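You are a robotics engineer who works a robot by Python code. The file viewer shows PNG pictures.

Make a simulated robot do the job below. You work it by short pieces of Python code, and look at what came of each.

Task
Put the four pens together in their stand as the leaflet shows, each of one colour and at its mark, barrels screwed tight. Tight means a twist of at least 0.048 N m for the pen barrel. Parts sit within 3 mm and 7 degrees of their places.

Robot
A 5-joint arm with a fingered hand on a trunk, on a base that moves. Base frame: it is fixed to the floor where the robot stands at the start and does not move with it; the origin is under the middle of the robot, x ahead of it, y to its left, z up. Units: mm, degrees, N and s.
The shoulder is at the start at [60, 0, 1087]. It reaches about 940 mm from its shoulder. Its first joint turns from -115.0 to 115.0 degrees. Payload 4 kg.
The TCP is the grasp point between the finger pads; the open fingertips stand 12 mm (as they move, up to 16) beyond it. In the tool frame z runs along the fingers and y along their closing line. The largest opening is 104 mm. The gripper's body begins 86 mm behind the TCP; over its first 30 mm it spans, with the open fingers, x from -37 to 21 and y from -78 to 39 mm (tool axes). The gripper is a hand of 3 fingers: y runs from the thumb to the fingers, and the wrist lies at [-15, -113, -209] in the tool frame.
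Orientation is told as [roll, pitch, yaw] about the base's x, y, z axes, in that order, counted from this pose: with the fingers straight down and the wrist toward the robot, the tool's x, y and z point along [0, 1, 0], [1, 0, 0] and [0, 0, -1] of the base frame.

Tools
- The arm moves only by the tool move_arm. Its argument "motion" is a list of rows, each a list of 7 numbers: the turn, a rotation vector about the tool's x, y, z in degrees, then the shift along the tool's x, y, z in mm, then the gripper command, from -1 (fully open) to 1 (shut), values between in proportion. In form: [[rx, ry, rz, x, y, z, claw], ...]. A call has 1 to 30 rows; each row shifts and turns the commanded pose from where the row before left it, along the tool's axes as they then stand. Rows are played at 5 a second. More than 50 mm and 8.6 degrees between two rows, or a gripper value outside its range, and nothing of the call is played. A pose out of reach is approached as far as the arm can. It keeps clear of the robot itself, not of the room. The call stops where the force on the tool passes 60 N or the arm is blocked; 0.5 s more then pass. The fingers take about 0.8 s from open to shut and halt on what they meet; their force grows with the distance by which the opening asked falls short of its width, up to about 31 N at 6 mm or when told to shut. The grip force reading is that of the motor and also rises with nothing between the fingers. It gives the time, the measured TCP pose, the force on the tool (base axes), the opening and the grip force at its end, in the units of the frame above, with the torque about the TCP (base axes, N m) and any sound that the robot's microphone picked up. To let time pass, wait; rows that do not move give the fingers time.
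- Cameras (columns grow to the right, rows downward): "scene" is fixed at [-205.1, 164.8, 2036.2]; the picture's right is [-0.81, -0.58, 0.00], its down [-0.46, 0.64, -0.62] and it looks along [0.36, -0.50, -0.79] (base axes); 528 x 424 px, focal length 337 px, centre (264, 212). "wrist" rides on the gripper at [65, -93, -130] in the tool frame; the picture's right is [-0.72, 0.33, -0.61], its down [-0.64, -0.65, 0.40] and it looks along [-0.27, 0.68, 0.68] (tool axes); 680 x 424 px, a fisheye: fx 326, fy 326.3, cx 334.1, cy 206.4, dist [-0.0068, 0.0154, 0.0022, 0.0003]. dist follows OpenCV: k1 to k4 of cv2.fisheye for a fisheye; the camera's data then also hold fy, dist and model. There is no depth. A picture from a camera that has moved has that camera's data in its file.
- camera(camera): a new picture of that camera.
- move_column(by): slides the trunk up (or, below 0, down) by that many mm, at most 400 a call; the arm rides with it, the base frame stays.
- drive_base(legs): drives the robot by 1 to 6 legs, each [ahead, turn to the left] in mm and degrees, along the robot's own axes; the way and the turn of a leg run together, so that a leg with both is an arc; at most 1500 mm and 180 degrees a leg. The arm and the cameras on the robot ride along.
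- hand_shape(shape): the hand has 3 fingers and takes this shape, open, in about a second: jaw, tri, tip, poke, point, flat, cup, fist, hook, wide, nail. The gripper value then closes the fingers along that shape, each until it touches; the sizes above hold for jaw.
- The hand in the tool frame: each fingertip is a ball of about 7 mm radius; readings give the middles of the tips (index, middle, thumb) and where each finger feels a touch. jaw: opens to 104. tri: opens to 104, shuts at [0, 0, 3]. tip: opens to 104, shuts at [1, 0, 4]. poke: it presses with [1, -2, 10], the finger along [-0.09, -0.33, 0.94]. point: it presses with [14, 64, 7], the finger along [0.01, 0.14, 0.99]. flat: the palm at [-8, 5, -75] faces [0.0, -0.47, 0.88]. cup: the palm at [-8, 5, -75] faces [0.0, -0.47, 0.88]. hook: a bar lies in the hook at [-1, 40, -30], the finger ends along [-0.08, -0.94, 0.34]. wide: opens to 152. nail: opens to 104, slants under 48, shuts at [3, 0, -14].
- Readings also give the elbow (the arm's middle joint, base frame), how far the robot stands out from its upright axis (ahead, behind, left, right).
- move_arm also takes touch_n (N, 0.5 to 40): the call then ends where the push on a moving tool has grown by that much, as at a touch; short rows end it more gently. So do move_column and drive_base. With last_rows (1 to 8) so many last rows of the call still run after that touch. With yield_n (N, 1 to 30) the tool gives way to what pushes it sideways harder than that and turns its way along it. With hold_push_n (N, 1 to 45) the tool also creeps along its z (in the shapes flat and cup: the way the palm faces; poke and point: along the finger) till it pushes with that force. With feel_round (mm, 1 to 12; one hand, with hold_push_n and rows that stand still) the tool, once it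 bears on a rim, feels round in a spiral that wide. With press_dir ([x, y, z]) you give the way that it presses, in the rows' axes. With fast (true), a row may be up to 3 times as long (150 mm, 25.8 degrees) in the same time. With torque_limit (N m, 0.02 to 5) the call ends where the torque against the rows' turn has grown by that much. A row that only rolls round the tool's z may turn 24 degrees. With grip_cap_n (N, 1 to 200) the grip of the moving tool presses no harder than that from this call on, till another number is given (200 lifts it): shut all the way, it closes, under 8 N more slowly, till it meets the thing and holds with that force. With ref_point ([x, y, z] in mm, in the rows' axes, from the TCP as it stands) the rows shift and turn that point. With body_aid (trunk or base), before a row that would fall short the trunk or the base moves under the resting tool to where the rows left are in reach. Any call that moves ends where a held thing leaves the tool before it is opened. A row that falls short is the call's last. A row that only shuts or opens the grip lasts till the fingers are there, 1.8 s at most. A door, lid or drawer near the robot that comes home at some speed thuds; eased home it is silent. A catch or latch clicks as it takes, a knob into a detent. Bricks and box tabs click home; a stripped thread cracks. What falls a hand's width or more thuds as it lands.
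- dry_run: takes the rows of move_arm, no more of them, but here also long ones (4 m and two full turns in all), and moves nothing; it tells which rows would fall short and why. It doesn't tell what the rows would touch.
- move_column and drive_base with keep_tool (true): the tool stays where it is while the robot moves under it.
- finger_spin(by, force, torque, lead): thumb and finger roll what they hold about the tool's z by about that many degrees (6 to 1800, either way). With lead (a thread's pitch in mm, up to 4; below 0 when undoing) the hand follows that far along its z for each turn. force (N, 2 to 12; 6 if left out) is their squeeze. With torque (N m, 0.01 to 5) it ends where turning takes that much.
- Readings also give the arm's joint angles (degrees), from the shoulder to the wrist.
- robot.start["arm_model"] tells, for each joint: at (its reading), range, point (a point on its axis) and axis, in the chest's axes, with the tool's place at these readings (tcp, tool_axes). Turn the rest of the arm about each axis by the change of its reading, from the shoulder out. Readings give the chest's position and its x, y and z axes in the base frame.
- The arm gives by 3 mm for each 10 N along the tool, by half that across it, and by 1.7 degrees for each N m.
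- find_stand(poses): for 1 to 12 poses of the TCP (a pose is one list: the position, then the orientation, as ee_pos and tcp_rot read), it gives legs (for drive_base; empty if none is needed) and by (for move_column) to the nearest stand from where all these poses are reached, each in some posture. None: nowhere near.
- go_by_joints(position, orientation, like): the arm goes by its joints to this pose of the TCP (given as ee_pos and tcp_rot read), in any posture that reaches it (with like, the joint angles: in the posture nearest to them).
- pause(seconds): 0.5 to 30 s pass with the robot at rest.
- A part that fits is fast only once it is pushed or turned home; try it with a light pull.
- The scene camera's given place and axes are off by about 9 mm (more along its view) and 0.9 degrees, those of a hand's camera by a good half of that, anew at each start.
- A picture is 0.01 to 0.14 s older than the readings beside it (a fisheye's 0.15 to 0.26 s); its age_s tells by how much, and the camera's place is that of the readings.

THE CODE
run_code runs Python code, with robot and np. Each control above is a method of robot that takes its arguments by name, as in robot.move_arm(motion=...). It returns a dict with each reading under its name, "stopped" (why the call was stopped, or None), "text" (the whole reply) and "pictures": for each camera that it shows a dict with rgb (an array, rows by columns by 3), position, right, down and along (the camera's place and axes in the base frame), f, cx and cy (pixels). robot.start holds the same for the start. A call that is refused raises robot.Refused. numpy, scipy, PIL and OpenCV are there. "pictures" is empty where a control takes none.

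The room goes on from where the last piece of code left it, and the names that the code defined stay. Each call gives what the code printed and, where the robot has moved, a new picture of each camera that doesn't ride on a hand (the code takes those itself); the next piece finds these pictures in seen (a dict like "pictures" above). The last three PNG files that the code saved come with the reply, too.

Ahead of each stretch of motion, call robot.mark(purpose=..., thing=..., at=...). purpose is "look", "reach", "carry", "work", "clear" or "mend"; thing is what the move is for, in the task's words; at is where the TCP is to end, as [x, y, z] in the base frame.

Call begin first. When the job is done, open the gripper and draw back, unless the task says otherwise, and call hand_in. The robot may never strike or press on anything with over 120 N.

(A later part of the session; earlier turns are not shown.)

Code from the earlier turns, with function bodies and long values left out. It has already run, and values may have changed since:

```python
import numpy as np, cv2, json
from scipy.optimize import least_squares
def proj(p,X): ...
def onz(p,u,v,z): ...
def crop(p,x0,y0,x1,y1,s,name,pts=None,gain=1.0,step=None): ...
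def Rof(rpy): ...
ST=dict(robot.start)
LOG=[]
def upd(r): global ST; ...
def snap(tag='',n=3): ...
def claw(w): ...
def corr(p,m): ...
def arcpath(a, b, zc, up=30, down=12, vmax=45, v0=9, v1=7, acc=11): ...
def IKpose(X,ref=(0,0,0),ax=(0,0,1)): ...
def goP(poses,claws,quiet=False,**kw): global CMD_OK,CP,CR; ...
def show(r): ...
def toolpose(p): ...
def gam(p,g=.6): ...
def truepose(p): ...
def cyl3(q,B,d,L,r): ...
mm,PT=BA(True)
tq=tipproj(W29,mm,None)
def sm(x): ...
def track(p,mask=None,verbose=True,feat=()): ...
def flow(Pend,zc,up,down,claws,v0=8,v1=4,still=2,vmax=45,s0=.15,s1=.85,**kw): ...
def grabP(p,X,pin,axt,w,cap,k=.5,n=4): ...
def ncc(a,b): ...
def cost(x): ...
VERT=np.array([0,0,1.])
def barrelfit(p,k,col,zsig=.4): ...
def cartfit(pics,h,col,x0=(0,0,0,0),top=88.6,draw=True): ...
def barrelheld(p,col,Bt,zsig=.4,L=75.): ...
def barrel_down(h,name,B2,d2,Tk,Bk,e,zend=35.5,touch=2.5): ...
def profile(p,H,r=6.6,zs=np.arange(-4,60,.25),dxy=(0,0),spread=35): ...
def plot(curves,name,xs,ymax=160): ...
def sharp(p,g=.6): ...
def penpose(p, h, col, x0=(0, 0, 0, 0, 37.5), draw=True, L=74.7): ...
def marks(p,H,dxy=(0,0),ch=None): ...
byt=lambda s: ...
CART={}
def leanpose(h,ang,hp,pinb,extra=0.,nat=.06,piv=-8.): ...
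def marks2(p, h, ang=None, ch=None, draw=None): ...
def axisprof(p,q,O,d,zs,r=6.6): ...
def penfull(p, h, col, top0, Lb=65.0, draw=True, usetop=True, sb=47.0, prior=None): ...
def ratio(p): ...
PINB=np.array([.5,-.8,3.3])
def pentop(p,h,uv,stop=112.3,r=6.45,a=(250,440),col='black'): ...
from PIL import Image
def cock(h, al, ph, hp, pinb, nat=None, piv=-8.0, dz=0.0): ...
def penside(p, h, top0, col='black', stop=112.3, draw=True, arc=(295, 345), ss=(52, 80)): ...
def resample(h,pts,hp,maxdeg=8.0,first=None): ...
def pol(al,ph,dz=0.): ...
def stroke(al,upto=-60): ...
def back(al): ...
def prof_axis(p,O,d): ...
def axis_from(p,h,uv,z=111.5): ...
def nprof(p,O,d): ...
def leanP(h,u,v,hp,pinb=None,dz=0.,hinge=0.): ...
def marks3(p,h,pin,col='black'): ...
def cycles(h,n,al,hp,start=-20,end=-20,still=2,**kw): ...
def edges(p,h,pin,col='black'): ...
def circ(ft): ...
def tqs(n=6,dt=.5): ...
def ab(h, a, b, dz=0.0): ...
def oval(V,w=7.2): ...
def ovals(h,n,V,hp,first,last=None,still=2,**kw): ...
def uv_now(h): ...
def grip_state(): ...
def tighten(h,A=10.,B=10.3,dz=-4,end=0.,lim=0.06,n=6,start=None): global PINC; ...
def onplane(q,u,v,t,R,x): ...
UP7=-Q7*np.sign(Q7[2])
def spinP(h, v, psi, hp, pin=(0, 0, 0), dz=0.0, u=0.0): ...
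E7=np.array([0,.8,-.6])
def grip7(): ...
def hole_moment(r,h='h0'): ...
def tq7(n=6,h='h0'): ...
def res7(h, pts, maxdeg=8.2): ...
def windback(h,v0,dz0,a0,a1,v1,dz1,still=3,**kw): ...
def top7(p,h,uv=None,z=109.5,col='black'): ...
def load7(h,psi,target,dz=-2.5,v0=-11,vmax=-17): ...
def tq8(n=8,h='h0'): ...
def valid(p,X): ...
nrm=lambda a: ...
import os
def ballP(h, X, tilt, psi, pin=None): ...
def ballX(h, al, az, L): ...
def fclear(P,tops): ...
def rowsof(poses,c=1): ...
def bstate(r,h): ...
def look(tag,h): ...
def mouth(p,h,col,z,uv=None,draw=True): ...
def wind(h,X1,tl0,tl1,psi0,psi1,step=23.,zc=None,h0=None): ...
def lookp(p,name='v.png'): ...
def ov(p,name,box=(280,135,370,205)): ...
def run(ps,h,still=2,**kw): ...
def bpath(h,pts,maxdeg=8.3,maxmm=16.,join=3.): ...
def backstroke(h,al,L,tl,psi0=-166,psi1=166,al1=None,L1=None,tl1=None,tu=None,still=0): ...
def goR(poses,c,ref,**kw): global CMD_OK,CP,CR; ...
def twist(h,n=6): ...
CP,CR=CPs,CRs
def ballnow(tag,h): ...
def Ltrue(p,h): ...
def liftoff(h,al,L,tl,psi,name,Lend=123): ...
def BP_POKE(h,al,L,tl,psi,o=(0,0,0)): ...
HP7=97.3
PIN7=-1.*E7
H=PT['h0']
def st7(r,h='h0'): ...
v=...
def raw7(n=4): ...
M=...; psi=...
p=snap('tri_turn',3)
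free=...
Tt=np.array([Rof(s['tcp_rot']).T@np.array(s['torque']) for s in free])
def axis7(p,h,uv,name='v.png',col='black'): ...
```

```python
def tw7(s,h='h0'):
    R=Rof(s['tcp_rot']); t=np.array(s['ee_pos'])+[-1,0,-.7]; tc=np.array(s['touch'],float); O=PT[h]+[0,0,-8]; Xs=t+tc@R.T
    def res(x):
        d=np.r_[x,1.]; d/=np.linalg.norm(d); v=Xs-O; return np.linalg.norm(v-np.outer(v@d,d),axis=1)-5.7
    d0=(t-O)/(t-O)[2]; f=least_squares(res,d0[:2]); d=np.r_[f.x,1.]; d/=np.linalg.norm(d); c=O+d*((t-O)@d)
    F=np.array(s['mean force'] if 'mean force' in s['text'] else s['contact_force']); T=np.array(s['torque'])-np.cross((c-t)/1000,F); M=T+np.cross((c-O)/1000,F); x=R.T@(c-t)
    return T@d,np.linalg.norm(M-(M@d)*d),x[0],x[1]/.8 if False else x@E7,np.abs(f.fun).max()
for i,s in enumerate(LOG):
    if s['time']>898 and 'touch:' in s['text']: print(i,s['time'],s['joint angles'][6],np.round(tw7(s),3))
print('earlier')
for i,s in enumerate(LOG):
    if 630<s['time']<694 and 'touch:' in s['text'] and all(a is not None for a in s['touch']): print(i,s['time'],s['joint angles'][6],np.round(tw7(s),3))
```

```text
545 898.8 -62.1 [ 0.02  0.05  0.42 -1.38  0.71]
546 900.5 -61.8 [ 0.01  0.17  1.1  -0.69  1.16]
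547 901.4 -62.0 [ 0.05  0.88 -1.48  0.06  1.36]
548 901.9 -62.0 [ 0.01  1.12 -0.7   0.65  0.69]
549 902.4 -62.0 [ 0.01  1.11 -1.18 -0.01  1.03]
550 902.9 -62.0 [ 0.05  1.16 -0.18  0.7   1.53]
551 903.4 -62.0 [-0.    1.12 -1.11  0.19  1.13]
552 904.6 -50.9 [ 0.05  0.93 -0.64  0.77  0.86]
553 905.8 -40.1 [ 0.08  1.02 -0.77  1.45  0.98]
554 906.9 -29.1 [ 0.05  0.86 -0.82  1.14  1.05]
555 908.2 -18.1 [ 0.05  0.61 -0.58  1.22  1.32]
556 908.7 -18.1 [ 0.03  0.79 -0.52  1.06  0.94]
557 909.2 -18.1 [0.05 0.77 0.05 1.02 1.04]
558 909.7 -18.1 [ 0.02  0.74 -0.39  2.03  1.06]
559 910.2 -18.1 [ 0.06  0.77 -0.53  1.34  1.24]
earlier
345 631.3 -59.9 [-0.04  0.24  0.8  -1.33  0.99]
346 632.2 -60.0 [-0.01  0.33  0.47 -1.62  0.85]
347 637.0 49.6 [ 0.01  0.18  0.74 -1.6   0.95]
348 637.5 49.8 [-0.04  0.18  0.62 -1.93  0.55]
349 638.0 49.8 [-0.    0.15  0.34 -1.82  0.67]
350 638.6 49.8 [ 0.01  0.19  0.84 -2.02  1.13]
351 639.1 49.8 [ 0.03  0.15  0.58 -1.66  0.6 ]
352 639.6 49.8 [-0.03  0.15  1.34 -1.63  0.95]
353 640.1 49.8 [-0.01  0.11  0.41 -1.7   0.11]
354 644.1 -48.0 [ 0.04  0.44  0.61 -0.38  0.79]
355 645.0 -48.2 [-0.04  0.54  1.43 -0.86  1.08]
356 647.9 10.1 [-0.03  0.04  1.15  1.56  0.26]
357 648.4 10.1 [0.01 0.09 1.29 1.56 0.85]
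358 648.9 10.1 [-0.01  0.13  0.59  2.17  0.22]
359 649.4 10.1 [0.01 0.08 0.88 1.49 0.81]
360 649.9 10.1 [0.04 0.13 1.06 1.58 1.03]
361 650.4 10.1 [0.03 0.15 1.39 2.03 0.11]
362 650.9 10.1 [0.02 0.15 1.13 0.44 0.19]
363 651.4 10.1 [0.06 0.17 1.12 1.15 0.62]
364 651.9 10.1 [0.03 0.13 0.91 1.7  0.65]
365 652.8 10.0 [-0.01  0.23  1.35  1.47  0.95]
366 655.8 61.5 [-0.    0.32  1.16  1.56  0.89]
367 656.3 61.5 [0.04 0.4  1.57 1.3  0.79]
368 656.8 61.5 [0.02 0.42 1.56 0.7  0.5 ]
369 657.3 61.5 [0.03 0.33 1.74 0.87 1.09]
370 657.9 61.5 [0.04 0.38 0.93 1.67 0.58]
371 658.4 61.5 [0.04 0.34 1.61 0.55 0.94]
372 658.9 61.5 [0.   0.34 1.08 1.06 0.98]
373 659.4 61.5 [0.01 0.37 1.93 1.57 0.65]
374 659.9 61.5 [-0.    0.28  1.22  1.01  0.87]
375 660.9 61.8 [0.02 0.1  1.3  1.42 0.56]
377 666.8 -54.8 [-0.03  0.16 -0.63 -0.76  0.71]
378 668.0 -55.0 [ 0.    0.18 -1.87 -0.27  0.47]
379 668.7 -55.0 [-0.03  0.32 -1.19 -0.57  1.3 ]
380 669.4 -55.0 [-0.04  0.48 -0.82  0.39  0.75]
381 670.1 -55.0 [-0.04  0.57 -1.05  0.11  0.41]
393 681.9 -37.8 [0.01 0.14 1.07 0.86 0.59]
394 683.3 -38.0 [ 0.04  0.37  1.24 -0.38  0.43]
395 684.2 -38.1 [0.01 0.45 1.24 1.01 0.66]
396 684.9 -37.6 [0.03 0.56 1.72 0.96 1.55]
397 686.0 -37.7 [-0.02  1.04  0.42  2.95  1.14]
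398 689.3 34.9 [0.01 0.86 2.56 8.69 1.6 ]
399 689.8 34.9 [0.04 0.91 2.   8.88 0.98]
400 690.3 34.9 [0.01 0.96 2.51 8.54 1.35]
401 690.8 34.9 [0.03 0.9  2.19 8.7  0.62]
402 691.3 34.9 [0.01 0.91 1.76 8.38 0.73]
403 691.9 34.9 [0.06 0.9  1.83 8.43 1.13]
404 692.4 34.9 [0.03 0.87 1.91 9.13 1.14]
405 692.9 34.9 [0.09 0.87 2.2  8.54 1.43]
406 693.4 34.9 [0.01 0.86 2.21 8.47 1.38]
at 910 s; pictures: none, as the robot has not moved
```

```python
def mean7(h,n=4):
    out=[]
    for i in range(n):
        r=upd(robot.pause(seconds=.5)); out.append(tw7(ST,h))
    out=np.array(out); print('  twist',out[:,0].round(3),'mean %.3f  M %.2f pin'%(out[:,0].mean(),out[:,1].mean()),out[:,2:4].mean(0),'F',ST['mean force']); return out[:,0].mean(),out[:,1].mean()
ps=res7('h0',[(-13.5,18,-4),(-5,18,-2),(-2,24,-.5),(-2,58,-.5),(-3,64,-3.5),(-10,64,-4.5),(-14.5,64,-4.5)]); ps+=[ps[-1]]*3
r=goP(ps,1,quiet=True); M=st7(r); mean7('h0',3)
```

```text
q7 -64 lean 11.4 Fax 4.9 Flat 9.2 M 0.67 Traw -0.015 None None
  centre [-2.68  0.32] r 12.3 angles [ 30. 126. -82.] w [ -9.8 -11.2   5.8] ff 10.4 touch [[4.7, 8.4, 8.6], [-6.3, 13.2, 11.6], [0.5, -11.9, -8.7]]
  twist [ 0.01 -0.    0.02] mean 0.010  M 1.14 pin [-1.38  0.71] F [11.67, -3.44, 7.19]
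at 915 s; pictures: scene
```

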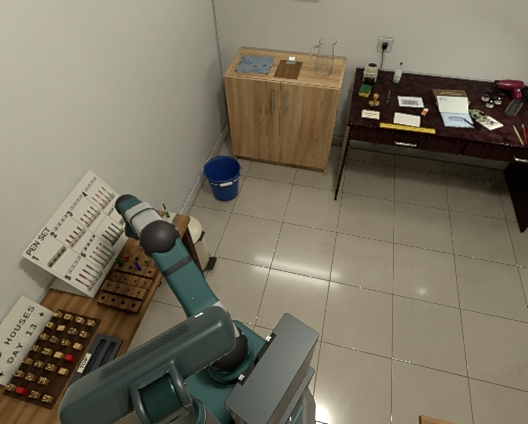

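```python
ps=[spinP('h0',vv,psi,HP7,PIN7,dz=-4.5) for vv,psi in ((-15,62),(-15.3,59),(-15.5,55),(-15.5,51),(-15.5,47),(-15.5,43),(-15.5,39),(-15.5,36))]
r=goP(ps,1,quiet=True,torque_limit=.055); M=st7(r); print(np.round(tw7(ST),3)); mean7('h0',5)
```

```text
q7 -36 lean 11.5 Fax 5.5 Flat 14.6 M 1.08 Traw 0.036 None None
  centre [-3.29  2.29] r 11.8 angles [ 10. 123. -79.] w [ -7.2 -13.6   5. ] ff 10.8 touch [[3.2, 6.9, 4.5], [-5.4, 15.6, 11.3], [-2.6, -9.2, -7.7]]
[ 0.02  1.07 -2.9   2.14  0.72]
  twist [ 0.05  0.03 -0.01  0.    0.03] mean 0.021  M 1.00 pin [-3.03  1.72] F [11.82, -2.73, 7.65]
at 919 s; pictures: scene
```

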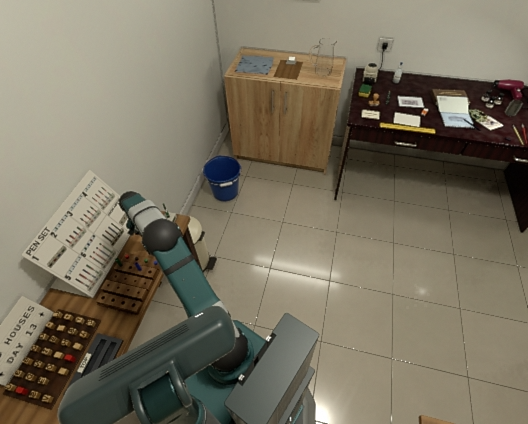

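```python
p0=snap('tri_prepull',3)
for hp in (1.5,3,4.5,6):
    r=goP([spinP('h0',-15.5,36,HP7+hp,PIN7,dz=-4.5)]*3,1,quiet=True); print('up',hp,'z',r['ee_pos']); M=st7(r)
    F=np.array(r['mean force']); t=np.array(r['ee_pos']); d=t-H+[0,0,8]; d/=np.linalg.norm(d)
    if F@d<-7 or M<.5 or r['stopped']: break
r=upd(robot.pause(seconds=1)); st7(r)
p=snap('tri_pull',3); crop(gam(p0,.6),265,215,355,290,12,'v2.png'); crop(gam(p,.6),265,215,355,290,12,'v.png')
```

```text
up 1.5 z [637.4, -191.0, 925.3]
q7 -36 lean 11.7 Fax 3.2 Flat 14.2 M 1.05 Traw 0.031 None None
  centre [-2.46  2.48] r 11.1 angles [ 15. 128. -79.] w [ -7.8 -14.    4.9] ff 11.1 touch [[2.4, 7.4, 5.9], [-5.8, 16.5, 11.6], [-2.1, -7.6, -6.0]]
up 3 z [637.1, -191.1, 925.6]
q7 -36 lean 11.8 Fax 1.3 Flat 14.2 M 1.04 Traw 0.002 None None
  centre [-2.46  2.48] r 11.1 angles [ 15. 128. -79.] w [ -7.8 -14.    4.9] ff 10.9 touch [[3.2, 8.5, 5.3], [-5.8, 16.4, 12.1], [-1.7, -8.1, -6.2]]
up 4.5 z [635.9, -191.6, 925.1]
q7 -36 lean 12.4 Fax 0.3 Flat 14.4 M 1.13 Traw 0.030 None None
  centre [-2.9   3.23] r 11.4 angles [ 11. 125. -76.] w [ -7.8 -14.2   4.3] ff 10.8 touch [[3.4, 7.5, 4.0], [-6.4, 17.8, 11.7], [-2.7, -7.4, -4.4]]
up 6 z [634.9, -191.2, 926.0]
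q7 -36 lean 12.8 Fax -1.0 Flat 14.5 M 1.12 Traw 0.023 None None
  centre [-2.99  4.12] r 11.4 angles [  6. 129. -75.] w [ -7.8 -15.8   4.4] ff 11.6 touch [[2.9, 7.5, 3.7], [-6.2, 19.4, 13.6], [-1.9, -5.9, -5.6]]
q7 -36 lean 12.8 Fax -1.2 Flat 14.3 M 1.06 Traw -0.009 None None
  centre [-2.99  4.12] r 11.4 angles [  6. 129. -75.] w [ -7.8 -15.8   4.4] ff 10.9 touch [[2.8, 7.8, 4.1], [-6.6, 18.6, 13.5], [-1.7, -5.9, -4.9]]
at 923 s; pictures: scene, v2.png, v.png
```

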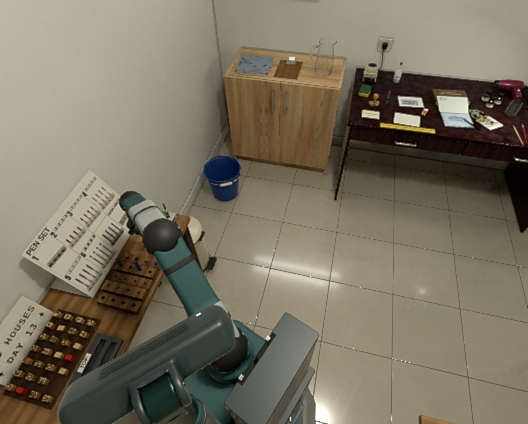

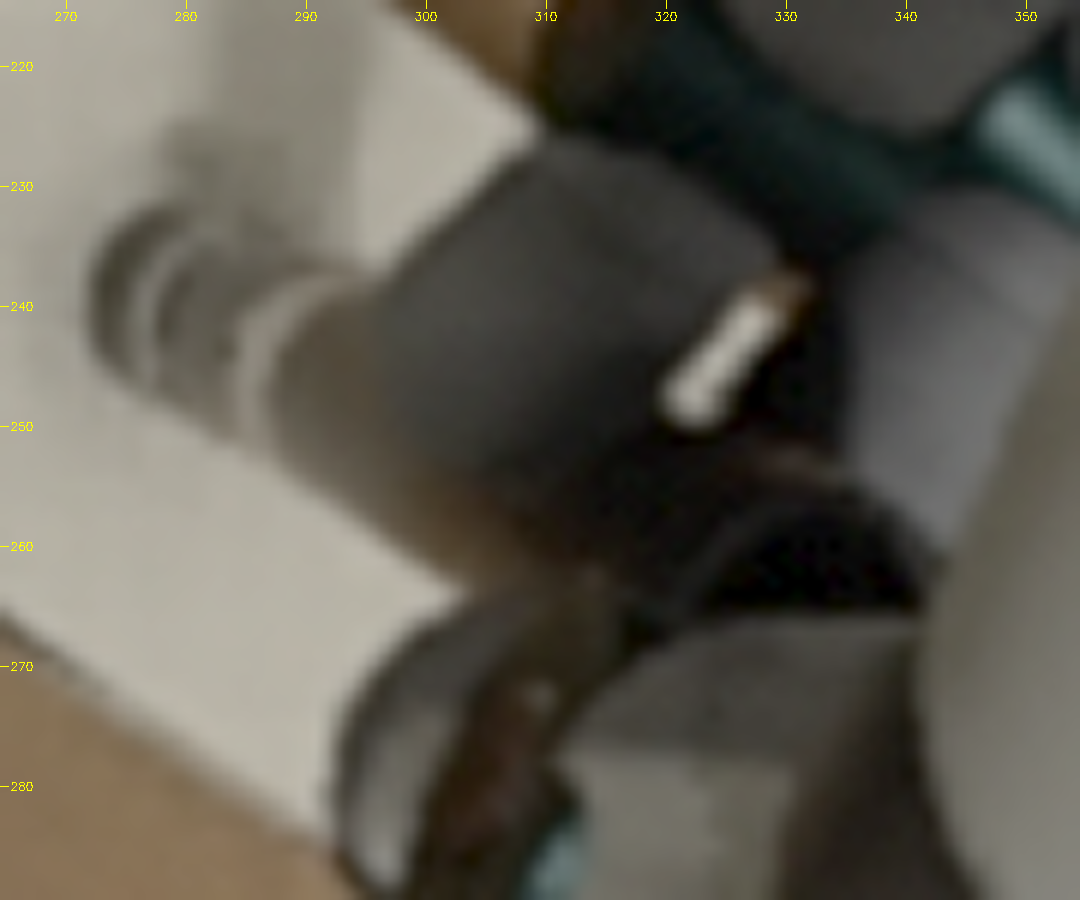

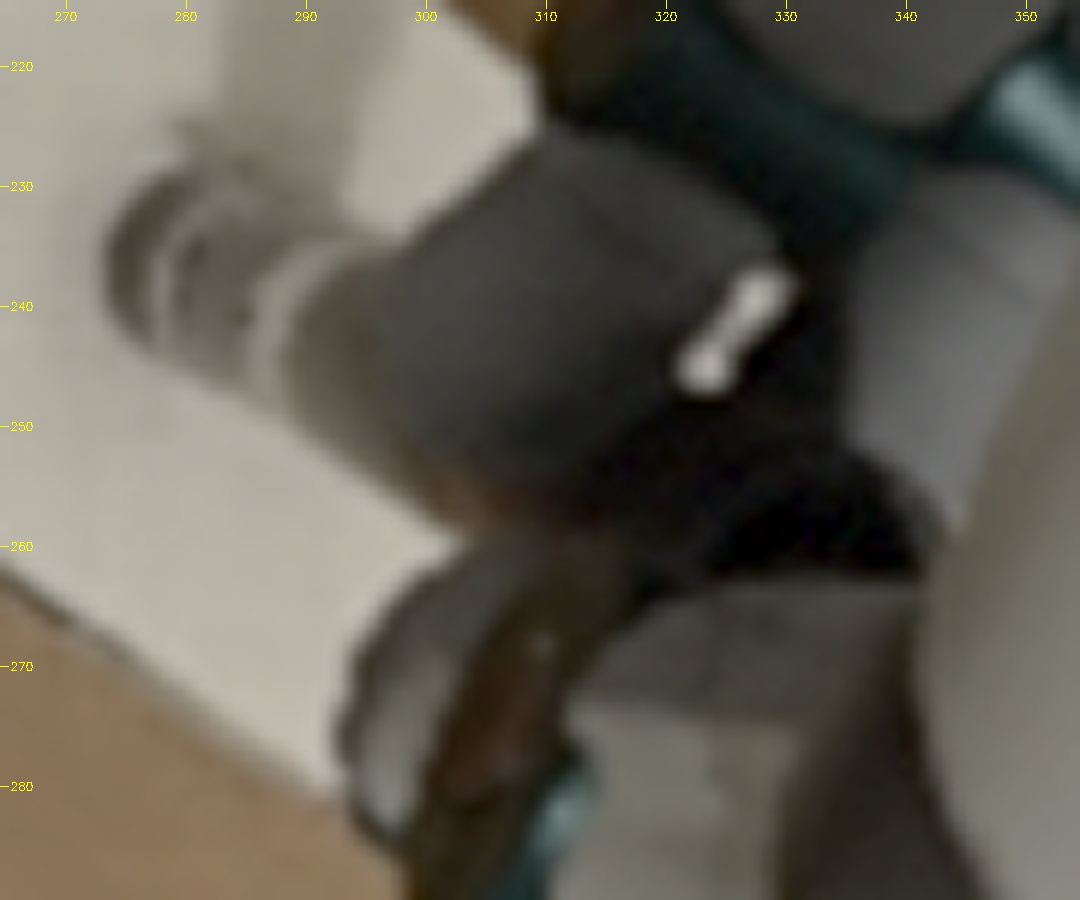

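```python
for hp,vv in ((8,-13.8),(10,-13.3),(12,-13),(14,-12.8)):
    r=goP([spinP('h0',vv,38,HP7+hp,PIN7,dz=-4.5)]*3,1,quiet=True); print('up',hp,'z',r['ee_pos'],'gap %.1f'%np.linalg.norm(np.subtract(*r['fingertips'][:2]))); M=st7(r)
    F=np.array(r['mean force']); t=np.array(r['ee_pos']); d=t-H+[0,0,8]; d/=np.linalg.norm(d)
    if F@d<-7 or M<.45 or r['stopped'] or np.linalg.norm(np.subtract(*r['fingertips'][:2]))>23.5: break
r=upd(robot.pause(seconds=.5)); st7(r)
p=snap('tri_pull2',3); crop(gam(p,.6),265,215,355,290,12,'v.png')
```

```text
up 8 z [634.3, -191.8, 928.6] gap 21.2
q7 -38 lean 12.7 Fax -2.8 Flat 4.2 M 0.16 Traw 0.014 None None
  centre [-3.29  2.69] r 11.9 angles [ 13. 125. -70.] w [ -7.8 -15.7   5.2] ff 11.2 touch [[2.6, 7.2, 4.6], [-6.3, 18.7, 12.8], [-1.4, -8.9, -5.9]]
q7 -38 lean 12.8 Fax -2.7 Flat 4.3 M 0.23 Traw -0.007 None None
  centre [-3.35  2.55] r 12.0 angles [ 14. 124. -60.] w [ -7.8 -15.7   4. ] ff 11.1 touch [[2.8, 6.3, 4.3], [-6.6, 17.1, 13.1], [-0.7, -7.9, -5.1]]
at 924 s; pictures: scene, v.png
```

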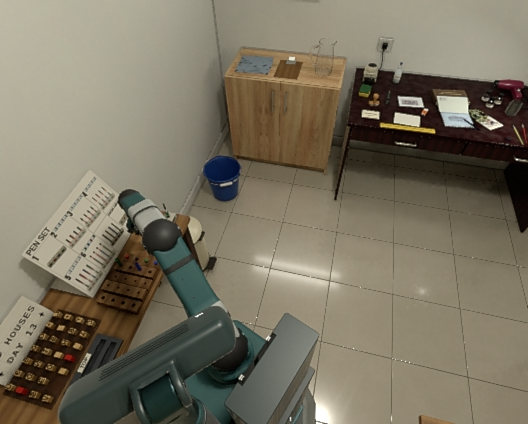

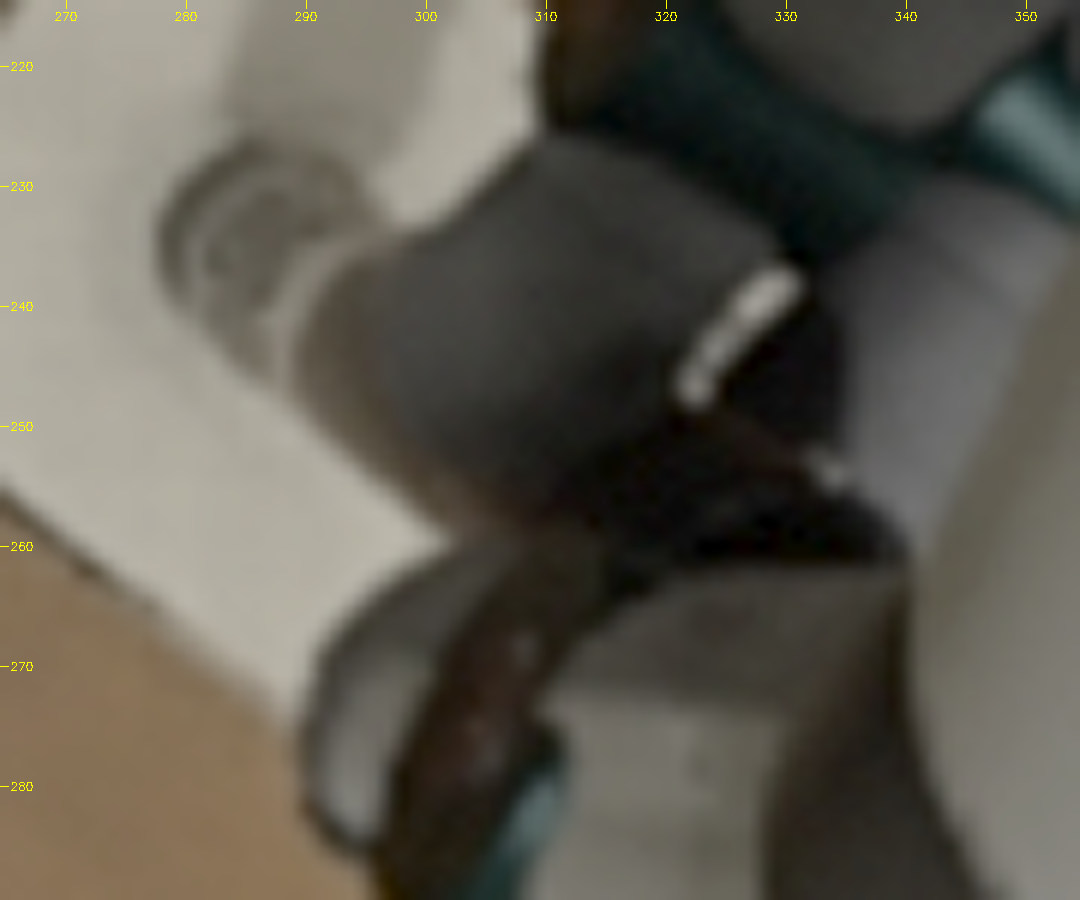

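```python
robot.mark(purpose='clear',thing='black pen barrel',at=[657.,-200.,985.])
pin=np.array([-1.5,0,0])+1.5*E7
ps=[spinP('h0',vv,38,HP7+hp,pin*k+PIN7*(1-k),dz=dz) for vv,hp,dz,k in ((-9.5,5,-3.5,.3),(-5.5,2,-2,.6),(-2,.5,-1.2,1),(0,0,-1,1))]; ps+=[ps[-1]]*4
cl=[1]*6+[claw(26)]*2
up=[ballP('h0',H+[0,0,z],tl,psi,pin) for z,tl,psi in ((101,0,38),(111,0,38),(123,0,38))]
r=goP(ps+up,cl+[claw(28)]*3); show(r)
P0=(CP.copy(),CR.copy())
ps=[ballP('h0',H+[-8*s,30*s*s,123+32*np.sin(s*np.pi/2)],-36*s,38*(1-s),pin) for s in np.linspace(0,1,8)[1:]]
print(np.round([np.linalg.norm(x[:3]) for x in rowsof(ps)],1))
robot.mark(purpose='reach',thing='blue pen barrel',at=[609.,-80.6,861.3])
r=goP(ps,claw(28)); r=upd(robot.hand_shape(shape='tip')); show(r)
p=snap('afterblack',4); track(p); Image.fromarray(cv2.resize(gam(p,.6),None,fx=2,fy=2,interpolation=cv2.INTER_CUBIC)).save('v2.png')
```

```text
t 927.5 pos [655.0, -200.9, 952.5] rot [-0.1, 36.8, 20.4] F [-0.7, -0.1, -0.2] T [0.03, 0.03, 0.02] w 26.9 ff 0.0 stop None
    fingertips: [[10.0, 21.2, 4.3], [-8.9, 21.1, 3.8], [0.1, -21.5, 2.9]]
[7.7 7.6 7.5 7.5 7.4 7.3 7.3]
t 929.5 pos [647.8, -169.9, 984.1] rot [0.1, 1.0, -17.7] F [0.3, -0.2, -0.2] T [-0.01, 0.05, -0.02] w 26.9 ff 0.0 stop None
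    fingertips: [[0.8, 56.5, 2.7], [-8.0, -4.0, -44.5], [-1.0, -58.8, 1.2]]
track dp [-0.16 -0.2  -0.49 -0.    0.01 -0.01] {'back': 30, 'front': 26, 'left': 23}
at 930 s; pictures: scene, v2.png
```

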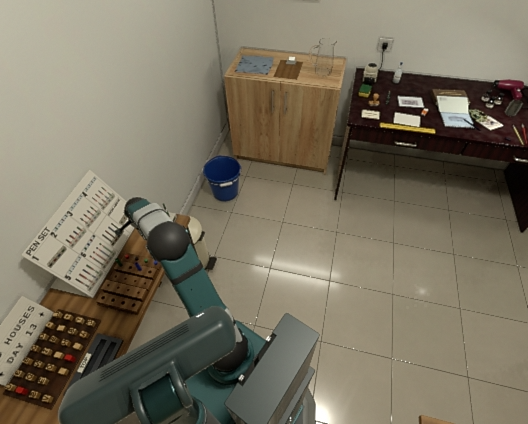

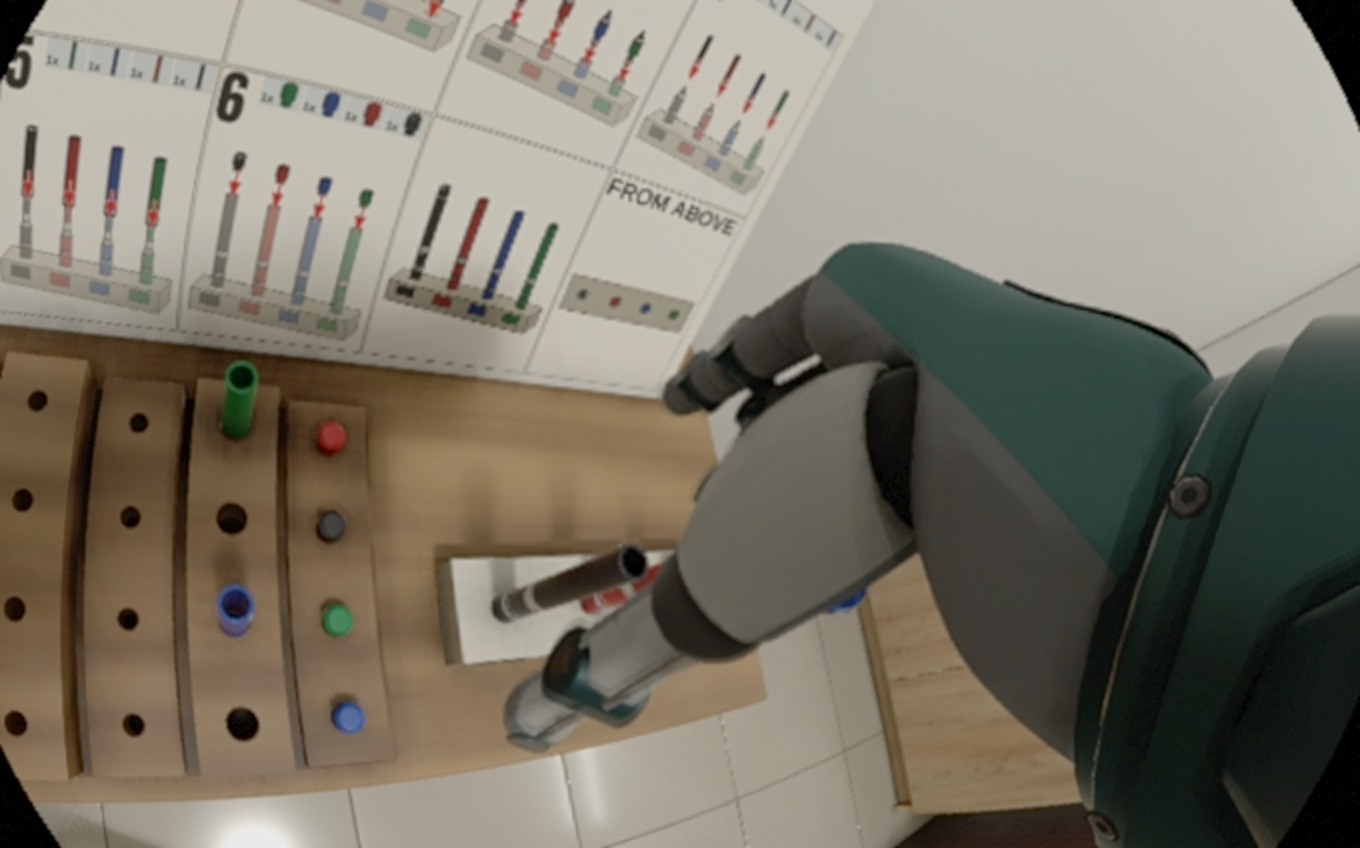

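```python
Pg=IKpose([*PT['Dblue'][:2],861.3],PINB,VERT)
flow((Pg[0]+[0,0,30],Pg[1]),984,0,25,claw(30),still=3,v0=20)
p=snap('overDblue',4); T=barrelfit(p,'Dblue','blue')
```

```text
t 933.0 pos [608.9, -81.8, 895.6] rot [0.1, 0.1, -10.1] F [0.2, -0.1, -0.2] T [0.01, 0.02, -0.02] w 29.6 ff 0.0 stop None
    mean force: [-0.38, 0.01, 0.04] | fingertips: [[0.3, 22.1, 3.5], [-8.9, -3.4, -46.9], [0.0, -23.6, 2.9]]
Dblue seen-map [0.31 0.28 0.01] r 6.72 rack 829.2 rms 0.67
at 933 s; pictures: scene, v.png
```

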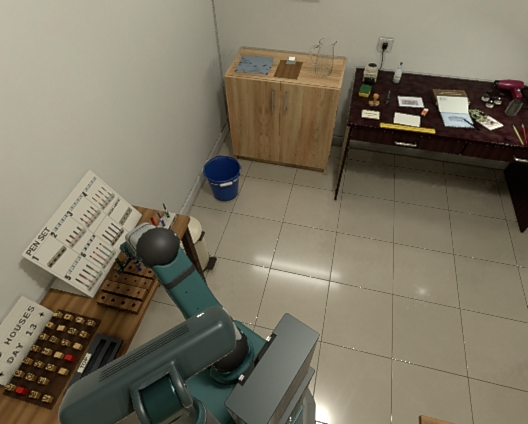

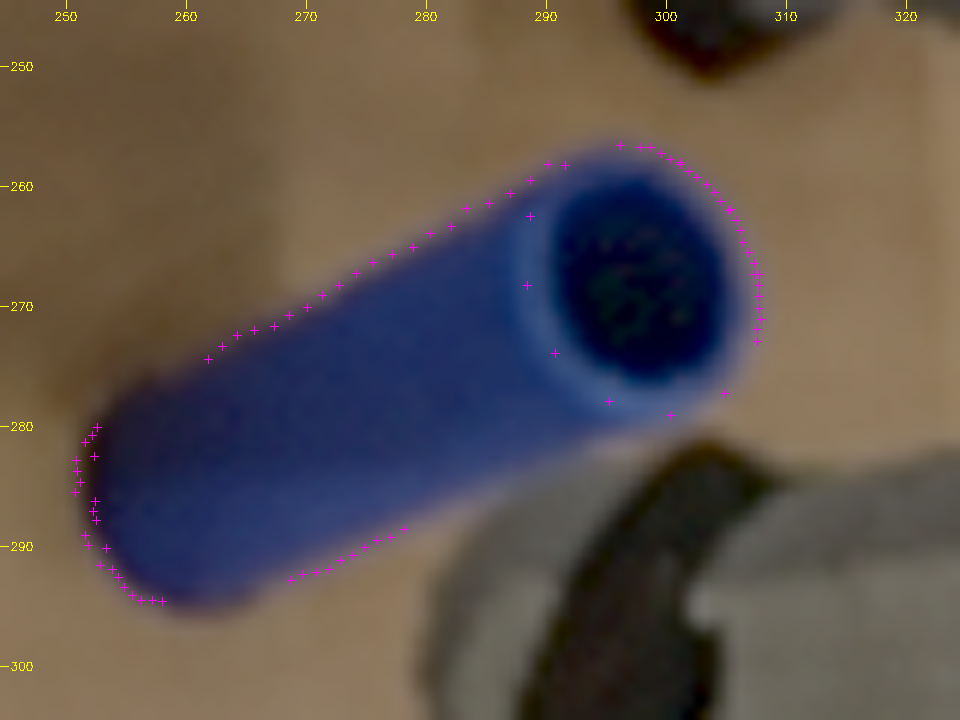

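```python
pg=grabP(p,np.r_[T[:2],861.3],PINB,VERT,25,10,n=5); zbar=toolpose(pg)[0][2]-804.6; Bt=np.array([.7,-2.5,zbar]); print('zbar',zbar)
def clearpath(P0,Pend,zc,up,down,L,tops,**kw):
    pts=np.vstack([P0,arcpath(P0,Pend,zc,up=up,down=down,**kw)]); X=np.vstack([np.linspace(a,b,10) for a,b in zip(pts[:-1],pts[1:])])
    for k,z in tops.items():
        dr=np.maximum(np.linalg.norm(X[:,:2]-PT[k][:2],axis=1)-13.1,0); dz=np.maximum(X[:,2]-L-z,0); print(k,'%.1f'%np.hypot(dr,dz).min(),end='; ')
    print(len(pts),'rows')
H=PT['h2']; Pe=IKpose(H+[0,0,96],Bt,VERT)
clearpath(CP+[0,0,30],Pe[0],1014,45,8,zbar,{'h0':938.5,'h1':938.5,'Dgreen':879.3},v0=14,v1=4,vmax=45)
```

```text
cmd-read [ 0.61  0.18 -0.93]
t 935.6 pos [610.0, -81.6, 865.2] rot [0.1, 0.0, -10.1] F [-0.4, -0.6, 0.0] T [-0.01, -0.04, -0.01] w 7.0 ff 9.5 stop None
    mean force: [-0.08, 0.18, 0.25] | fingertips: [[0.5, 10.2, 4.2], [-9.0, -3.5, -51.0], [-0.1, -12.2, 3.4]] | touch: [[0.0, 6.5, 4.9], -, [1.0, -6.2, 4.0]]
read [610.14 -81.41 864.78] cmd [610.19 -80.85 864.6 ]
zbar 60.178389932172195
h0 15.3; h1 15.3; Dgreen 72.7; 14 rows
at 936 s; pictures: scene
```

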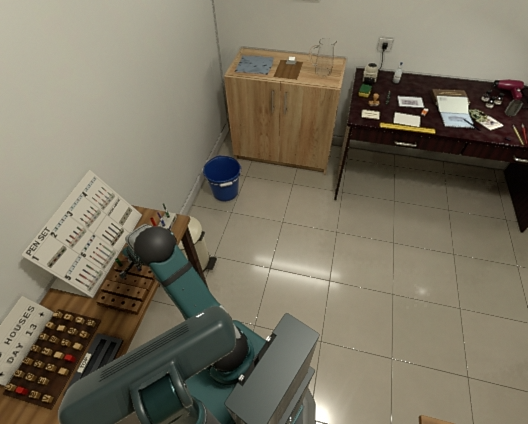

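```python
def flow2(pre,Pend,zc,up,down,claws,v0=8,v1=4,still=2,vmax=45,s0=.15,s1=.85,prec=None,**kw):
    A=pre[-1] if pre else (CP,CR)
    pts=arcpath(A[0],Pend[0],zc,up=up,down=down,v0=v0,v1=v1,vmax=vmax)
    a0=A[1].T@np.array([0,0,-1.]); a1=Pend[1].T@np.array([0,0,-1.]); n=len(pts); ps=[]
    for i,X in enumerate(pts):
        s=sm(np.clip(((i+1)/n-s0)/(s1-s0),0,1)); ps.append(IKpose(X,(0,0,0),a0+(a1-a0)*s))
    ps[-1]=Pend; ps+=[Pend]*still
    r=goP(list(pre)+ps,(prec or [claws]*len(pre))+[claws]*len(ps),**kw); show(r); return r
robot.mark(purpose='carry',thing='blue pen barrel',at=[float(v) for v in H+[0,0,96]])
flow2([(CP+[0,0,z],CR) for z in (3,9,18,30)],Pe,1014,45,8,1,v0=14,still=3)
p=snap('Dblue_over',4); track(p); B2,d2,E=barrelheld(p,'blue',Bt); print(CART['h2'])
Bk,dk,Tk=cartfit([(p,33,False)],'h2','blue',x0=(-.4,-.6,.6,2.1))
q=corr(p,mm); crop(gam(p,.6),205,235,325,325,9,'v.png',pts=np.vstack([E,cyl3(q,Tk,dk,0,3.85),cyl3(q,Bk,dk,0,3.85)]))
t,R=truepose(p); print('barrel end',t+R@B2-H,'axis',R@d2,'cmd-true',CP-t)
```

```text
t 939.8 pos [694.0, -298.5, 986.1] rot [0.0, -0.1, -26.2] F [0.0, -0.4, -0.5] T [0.01, -0.01, -0.03] w 6.5 ff 10.2 stop None
    mean force: [0.19, 0.02, -0.07] | fingertips: [[0.6, 11.1, 3.6], [-8.1, -2.1, -59.1], [0.4, -11.4, 3.0]] | touch: [[-0.7, 6.6, 3.6], -, [1.1, -6.3, 2.5]]
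track dp [ 0.91  0.65 -1.04  0.01 -0.01 -0.01] {'back': 88, 'front': 96, 'left': 23}
touch [0.2  0.15 3.05] pin [0.91 0.28] end [ 2.8  -1.98 60.17] axis [-0.03  0.04 -1.  ] rms 0.97
(array([ 692.74, -293.93,  870.84]), array([0.02, 0.06, 1.  ]), array([ 693.74, -291.17,  917.94]))
h2 cartridge foot [-0.4   0.29 42.  ] top [ 0.66 -0.55 88.6 ] rms 1.01 [22]
barrel end [ 1.29 -1.26 96.16] axis [ 0.02 -0.05  1.  ] cmd-true [ 0.23  2.81 -0.16]
at 940 s; pictures: scene, v.png
```

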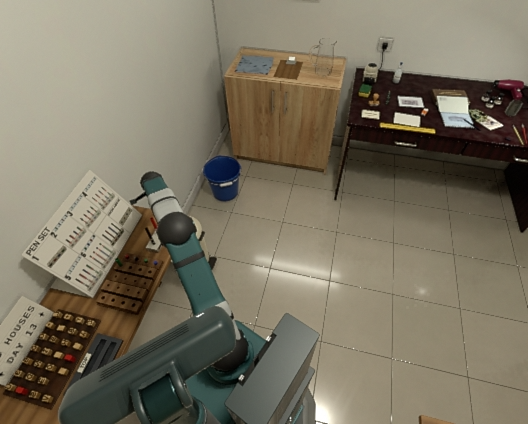

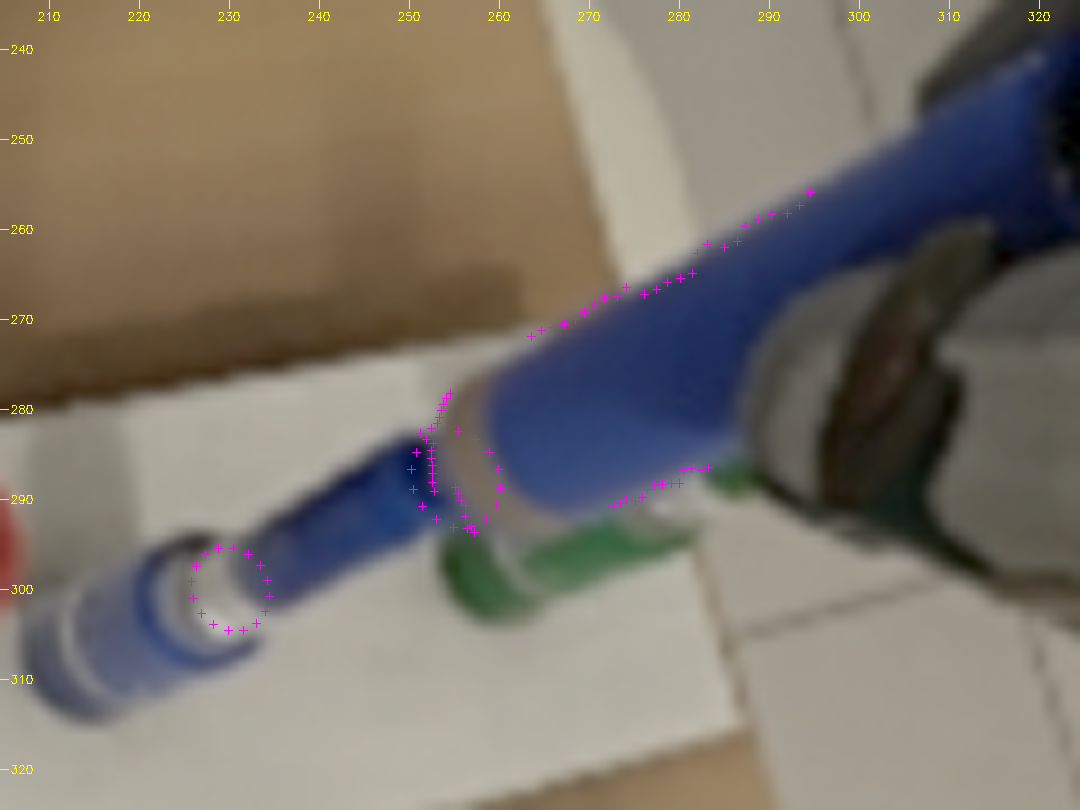

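```python
def tile(items,name,s=10,w=26):
    ims=[]
    for pp,c,pts in items:
        u,v=int(c[0]),int(c[1]); x0,y0=max(u-w,0),max(v-w,0); crop(gam(pp,.6),x0,y0,x0+2*w,y0+2*w,s,'tmp.png',pts=pts); ims.append(np.array(Image.open('tmp.png'))[:,:,:3])
    n=len(ims); rows=[np.hstack(ims[i:i+3]+[np.zeros_like(ims[0])]*(3-len(ims[i:i+3]))) if n>3 else np.hstack(ims) for i in range(0,n,3)]
    Image.fromarray(np.vstack(rows)).save(name); os.remove('tmp.png')
for h,col,tags,x0,name in (('h2','blue',['redfree','point','redhover2','blackfree','blackhover'],(-.4,-.6,.6,2.1),'v.png'),('h3','green',['redhover2','blackfree','blackhover','blackspin2'],(0,0,0,0),'v2.png')):
    P=[byt(t) for t in tags]; it=[]
    for pp in P:
        q=corr(pp,mm); Bq=PT[h]+[x0[0],x0[1],42]; Tq=PT[h]+[x0[2],x0[3],88.6]; up=np.array([0,0,1.])
        it.append((pp,proj(q,(Bq+2*Tq)/3),np.vstack([cyl3(q,Tq,up,0,3.85),cyl3(q,Bq+[0,0,9.5],up,0,3.85)])))
    tile(it,name,8)
```

```text
at 940 s; pictures: v.png, v2.png
```

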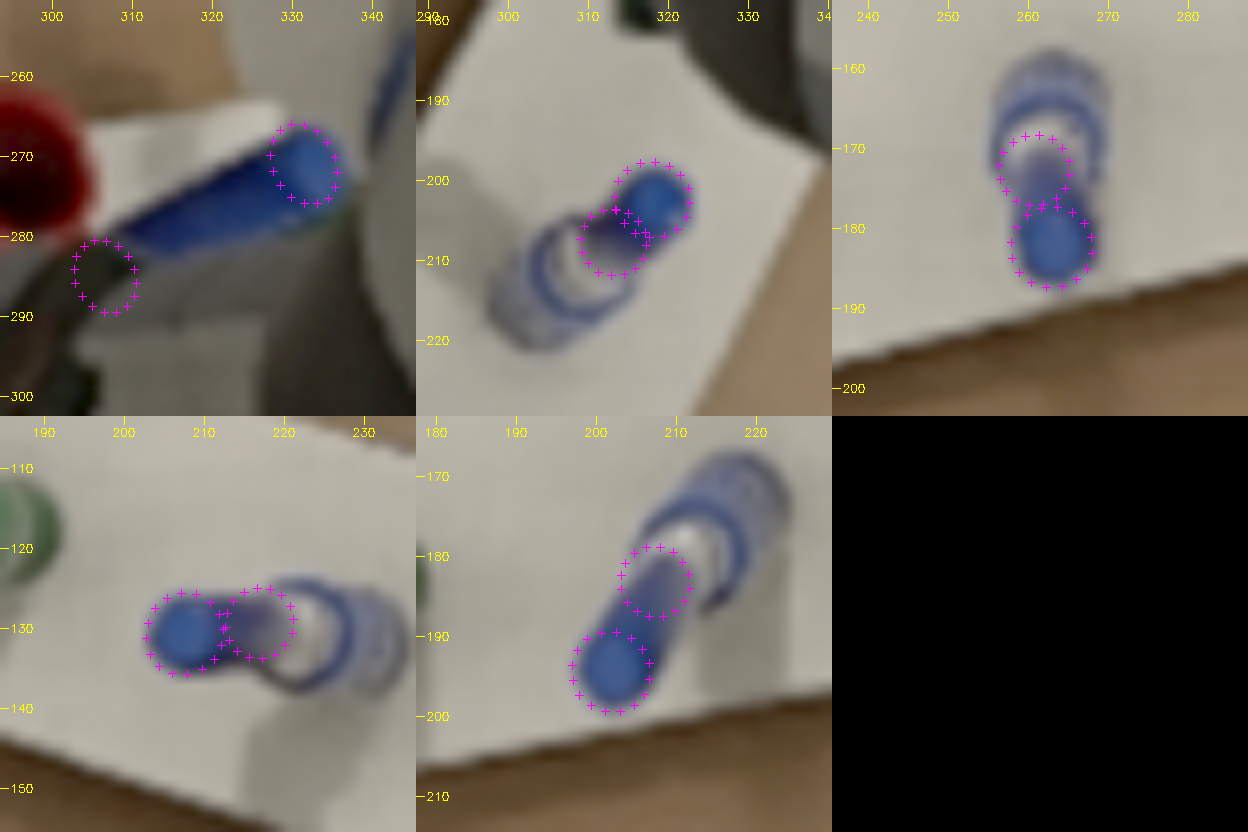

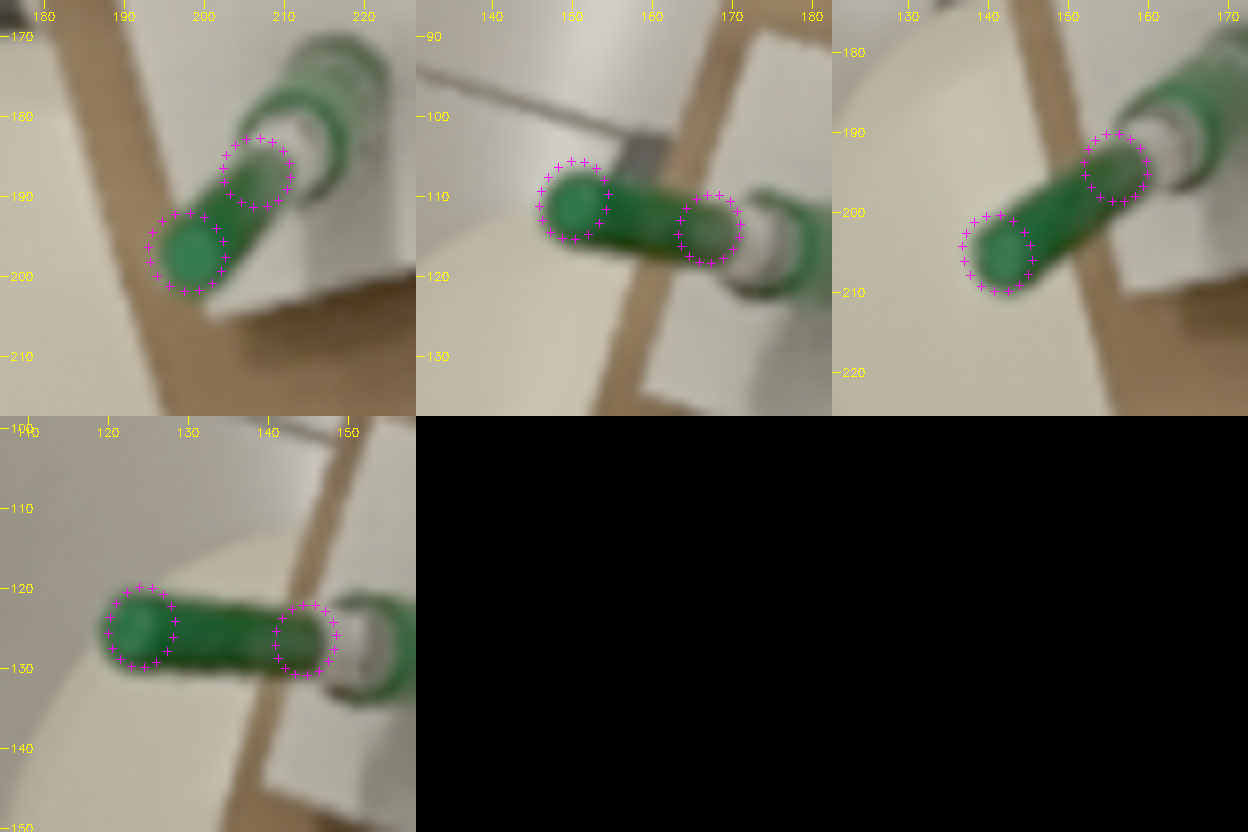

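```python
Tk=H+[.6,2.1,88.6]; Bk=H+[-.1,.7,42]; dk=(Tk-Bk)/np.linalg.norm(Tk-Bk)
a0=CR.T@np.array([0,0,-1.]); ps=[IKpose(np.r_[Tk[:2]+[.1,1.],H[2]+z],B2,a0+(-d2-a0)*k) for z,k in ((94.5,.6),(93,1))]; ps+=[ps[-1]]*3
r=goP(ps,1); p=snap('Dblue_over2',4); track(p); B2,d2,E=barrelheld(p,'blue',B2); t,R=truepose(p); print('barrel end',t+R@B2-H,'axis',R@d2,'cmd-true',CP-t)
q=corr(p,mm); crop(gam(p,.6),205,235,325,325,9,'v.png',pts=np.vstack([cyl3(tq,B2,d2,0,6.55),cyl3(q,Tk,dk,0,3.85),cyl3(q,Bk+dk*10,dk,0,3.85)]))
```

```text
t 940.9 pos [693.7, -292.7, 984.1] rot [-1.9, -2.0, -23.5] F [-0.6, -0.3, 0.5] T [-0.02, -0.02, -0.01] w 6.5 ff 9.5 stop None
track dp [ 0.   -0.24 -1.04  0.    0.   -0.01] {'back': 71, 'front': 98, 'left': 23}
touch [0.05 0.65 3.55] pin [0.35 0.71] end [ 1.99 -1.86 60.16] axis [-0.03  0.05 -1.  ] rms 0.88
barrel end [ 0.4   0.24 93.24] axis [ 0.01 -0.    1.  ] cmd-true [-0.17  2.19 -0.2 ]
at 941 s; pictures: scene, v.png
```

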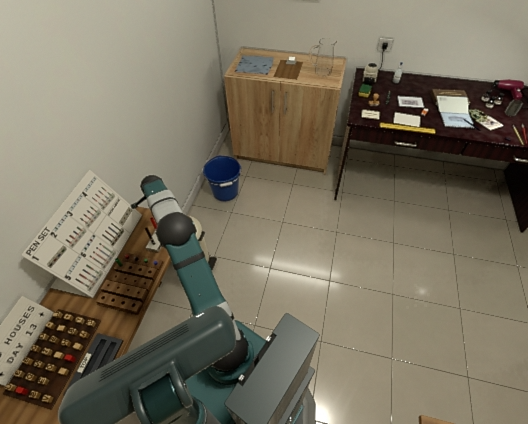

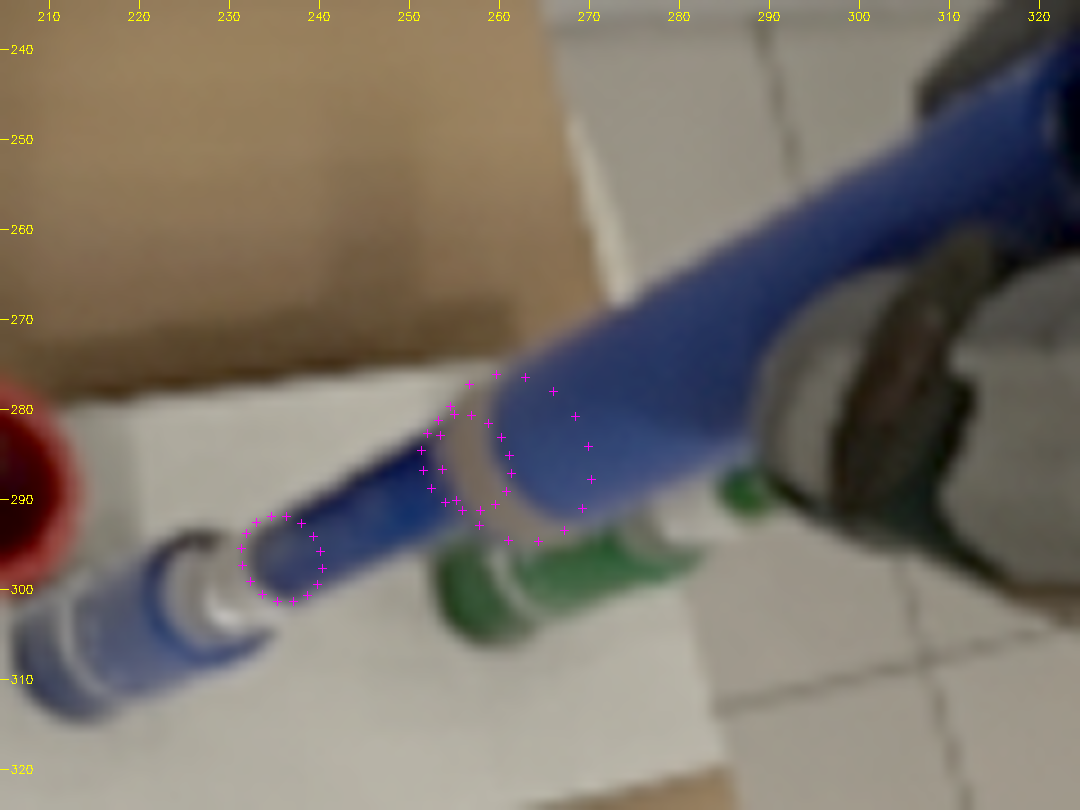

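```python
B2m=np.array([2.3,-1.9,60.16]); e=np.array([.15,1.9,0])/.3
barrel_down('h2','blue pen barrel',B2m,d2,Tk,Bk,e)
p=snap('Dblue_down',4); track(p); t,R=truepose(p); print('barrel end',t+R@B2m-H); crop(gam(p,.6),205,235,325,325,9,'v.png')
```

```text
t 945.5 pos [693.2, -292.0, 927.9] rot [-1.8, -2.7, -23.6] F [-1.2, 0.3, 1.0] T [0.01, -0.02, 0.0] w 6.7 ff 10.1 stop stopped in row 19: the force on the tool changed by as much as was asked; the commanded pose now lies on the row's line, as far along as the tool got
    fingertips: [[0.6, 11.1, 3.6], [-8.1, -2.1, -59.1], [0.4, -11.4, 3.0]] | touch: [[-0.4, 7.0, 4.5], -, [0.0, -5.8, 2.6]] | stopped in row 19: the force on the tool changed by as much as was asked; the commanded pose now lies on the row's line, as far along as the tool got
track dp [ 0.17  0.39 -0.87  0.01  0.   -0.01] {'back': 49, 'front': 80, 'left': 23}
barrel end [ 0.83  1.26 38.19]
at 946 s; pictures: scene, v.png
```

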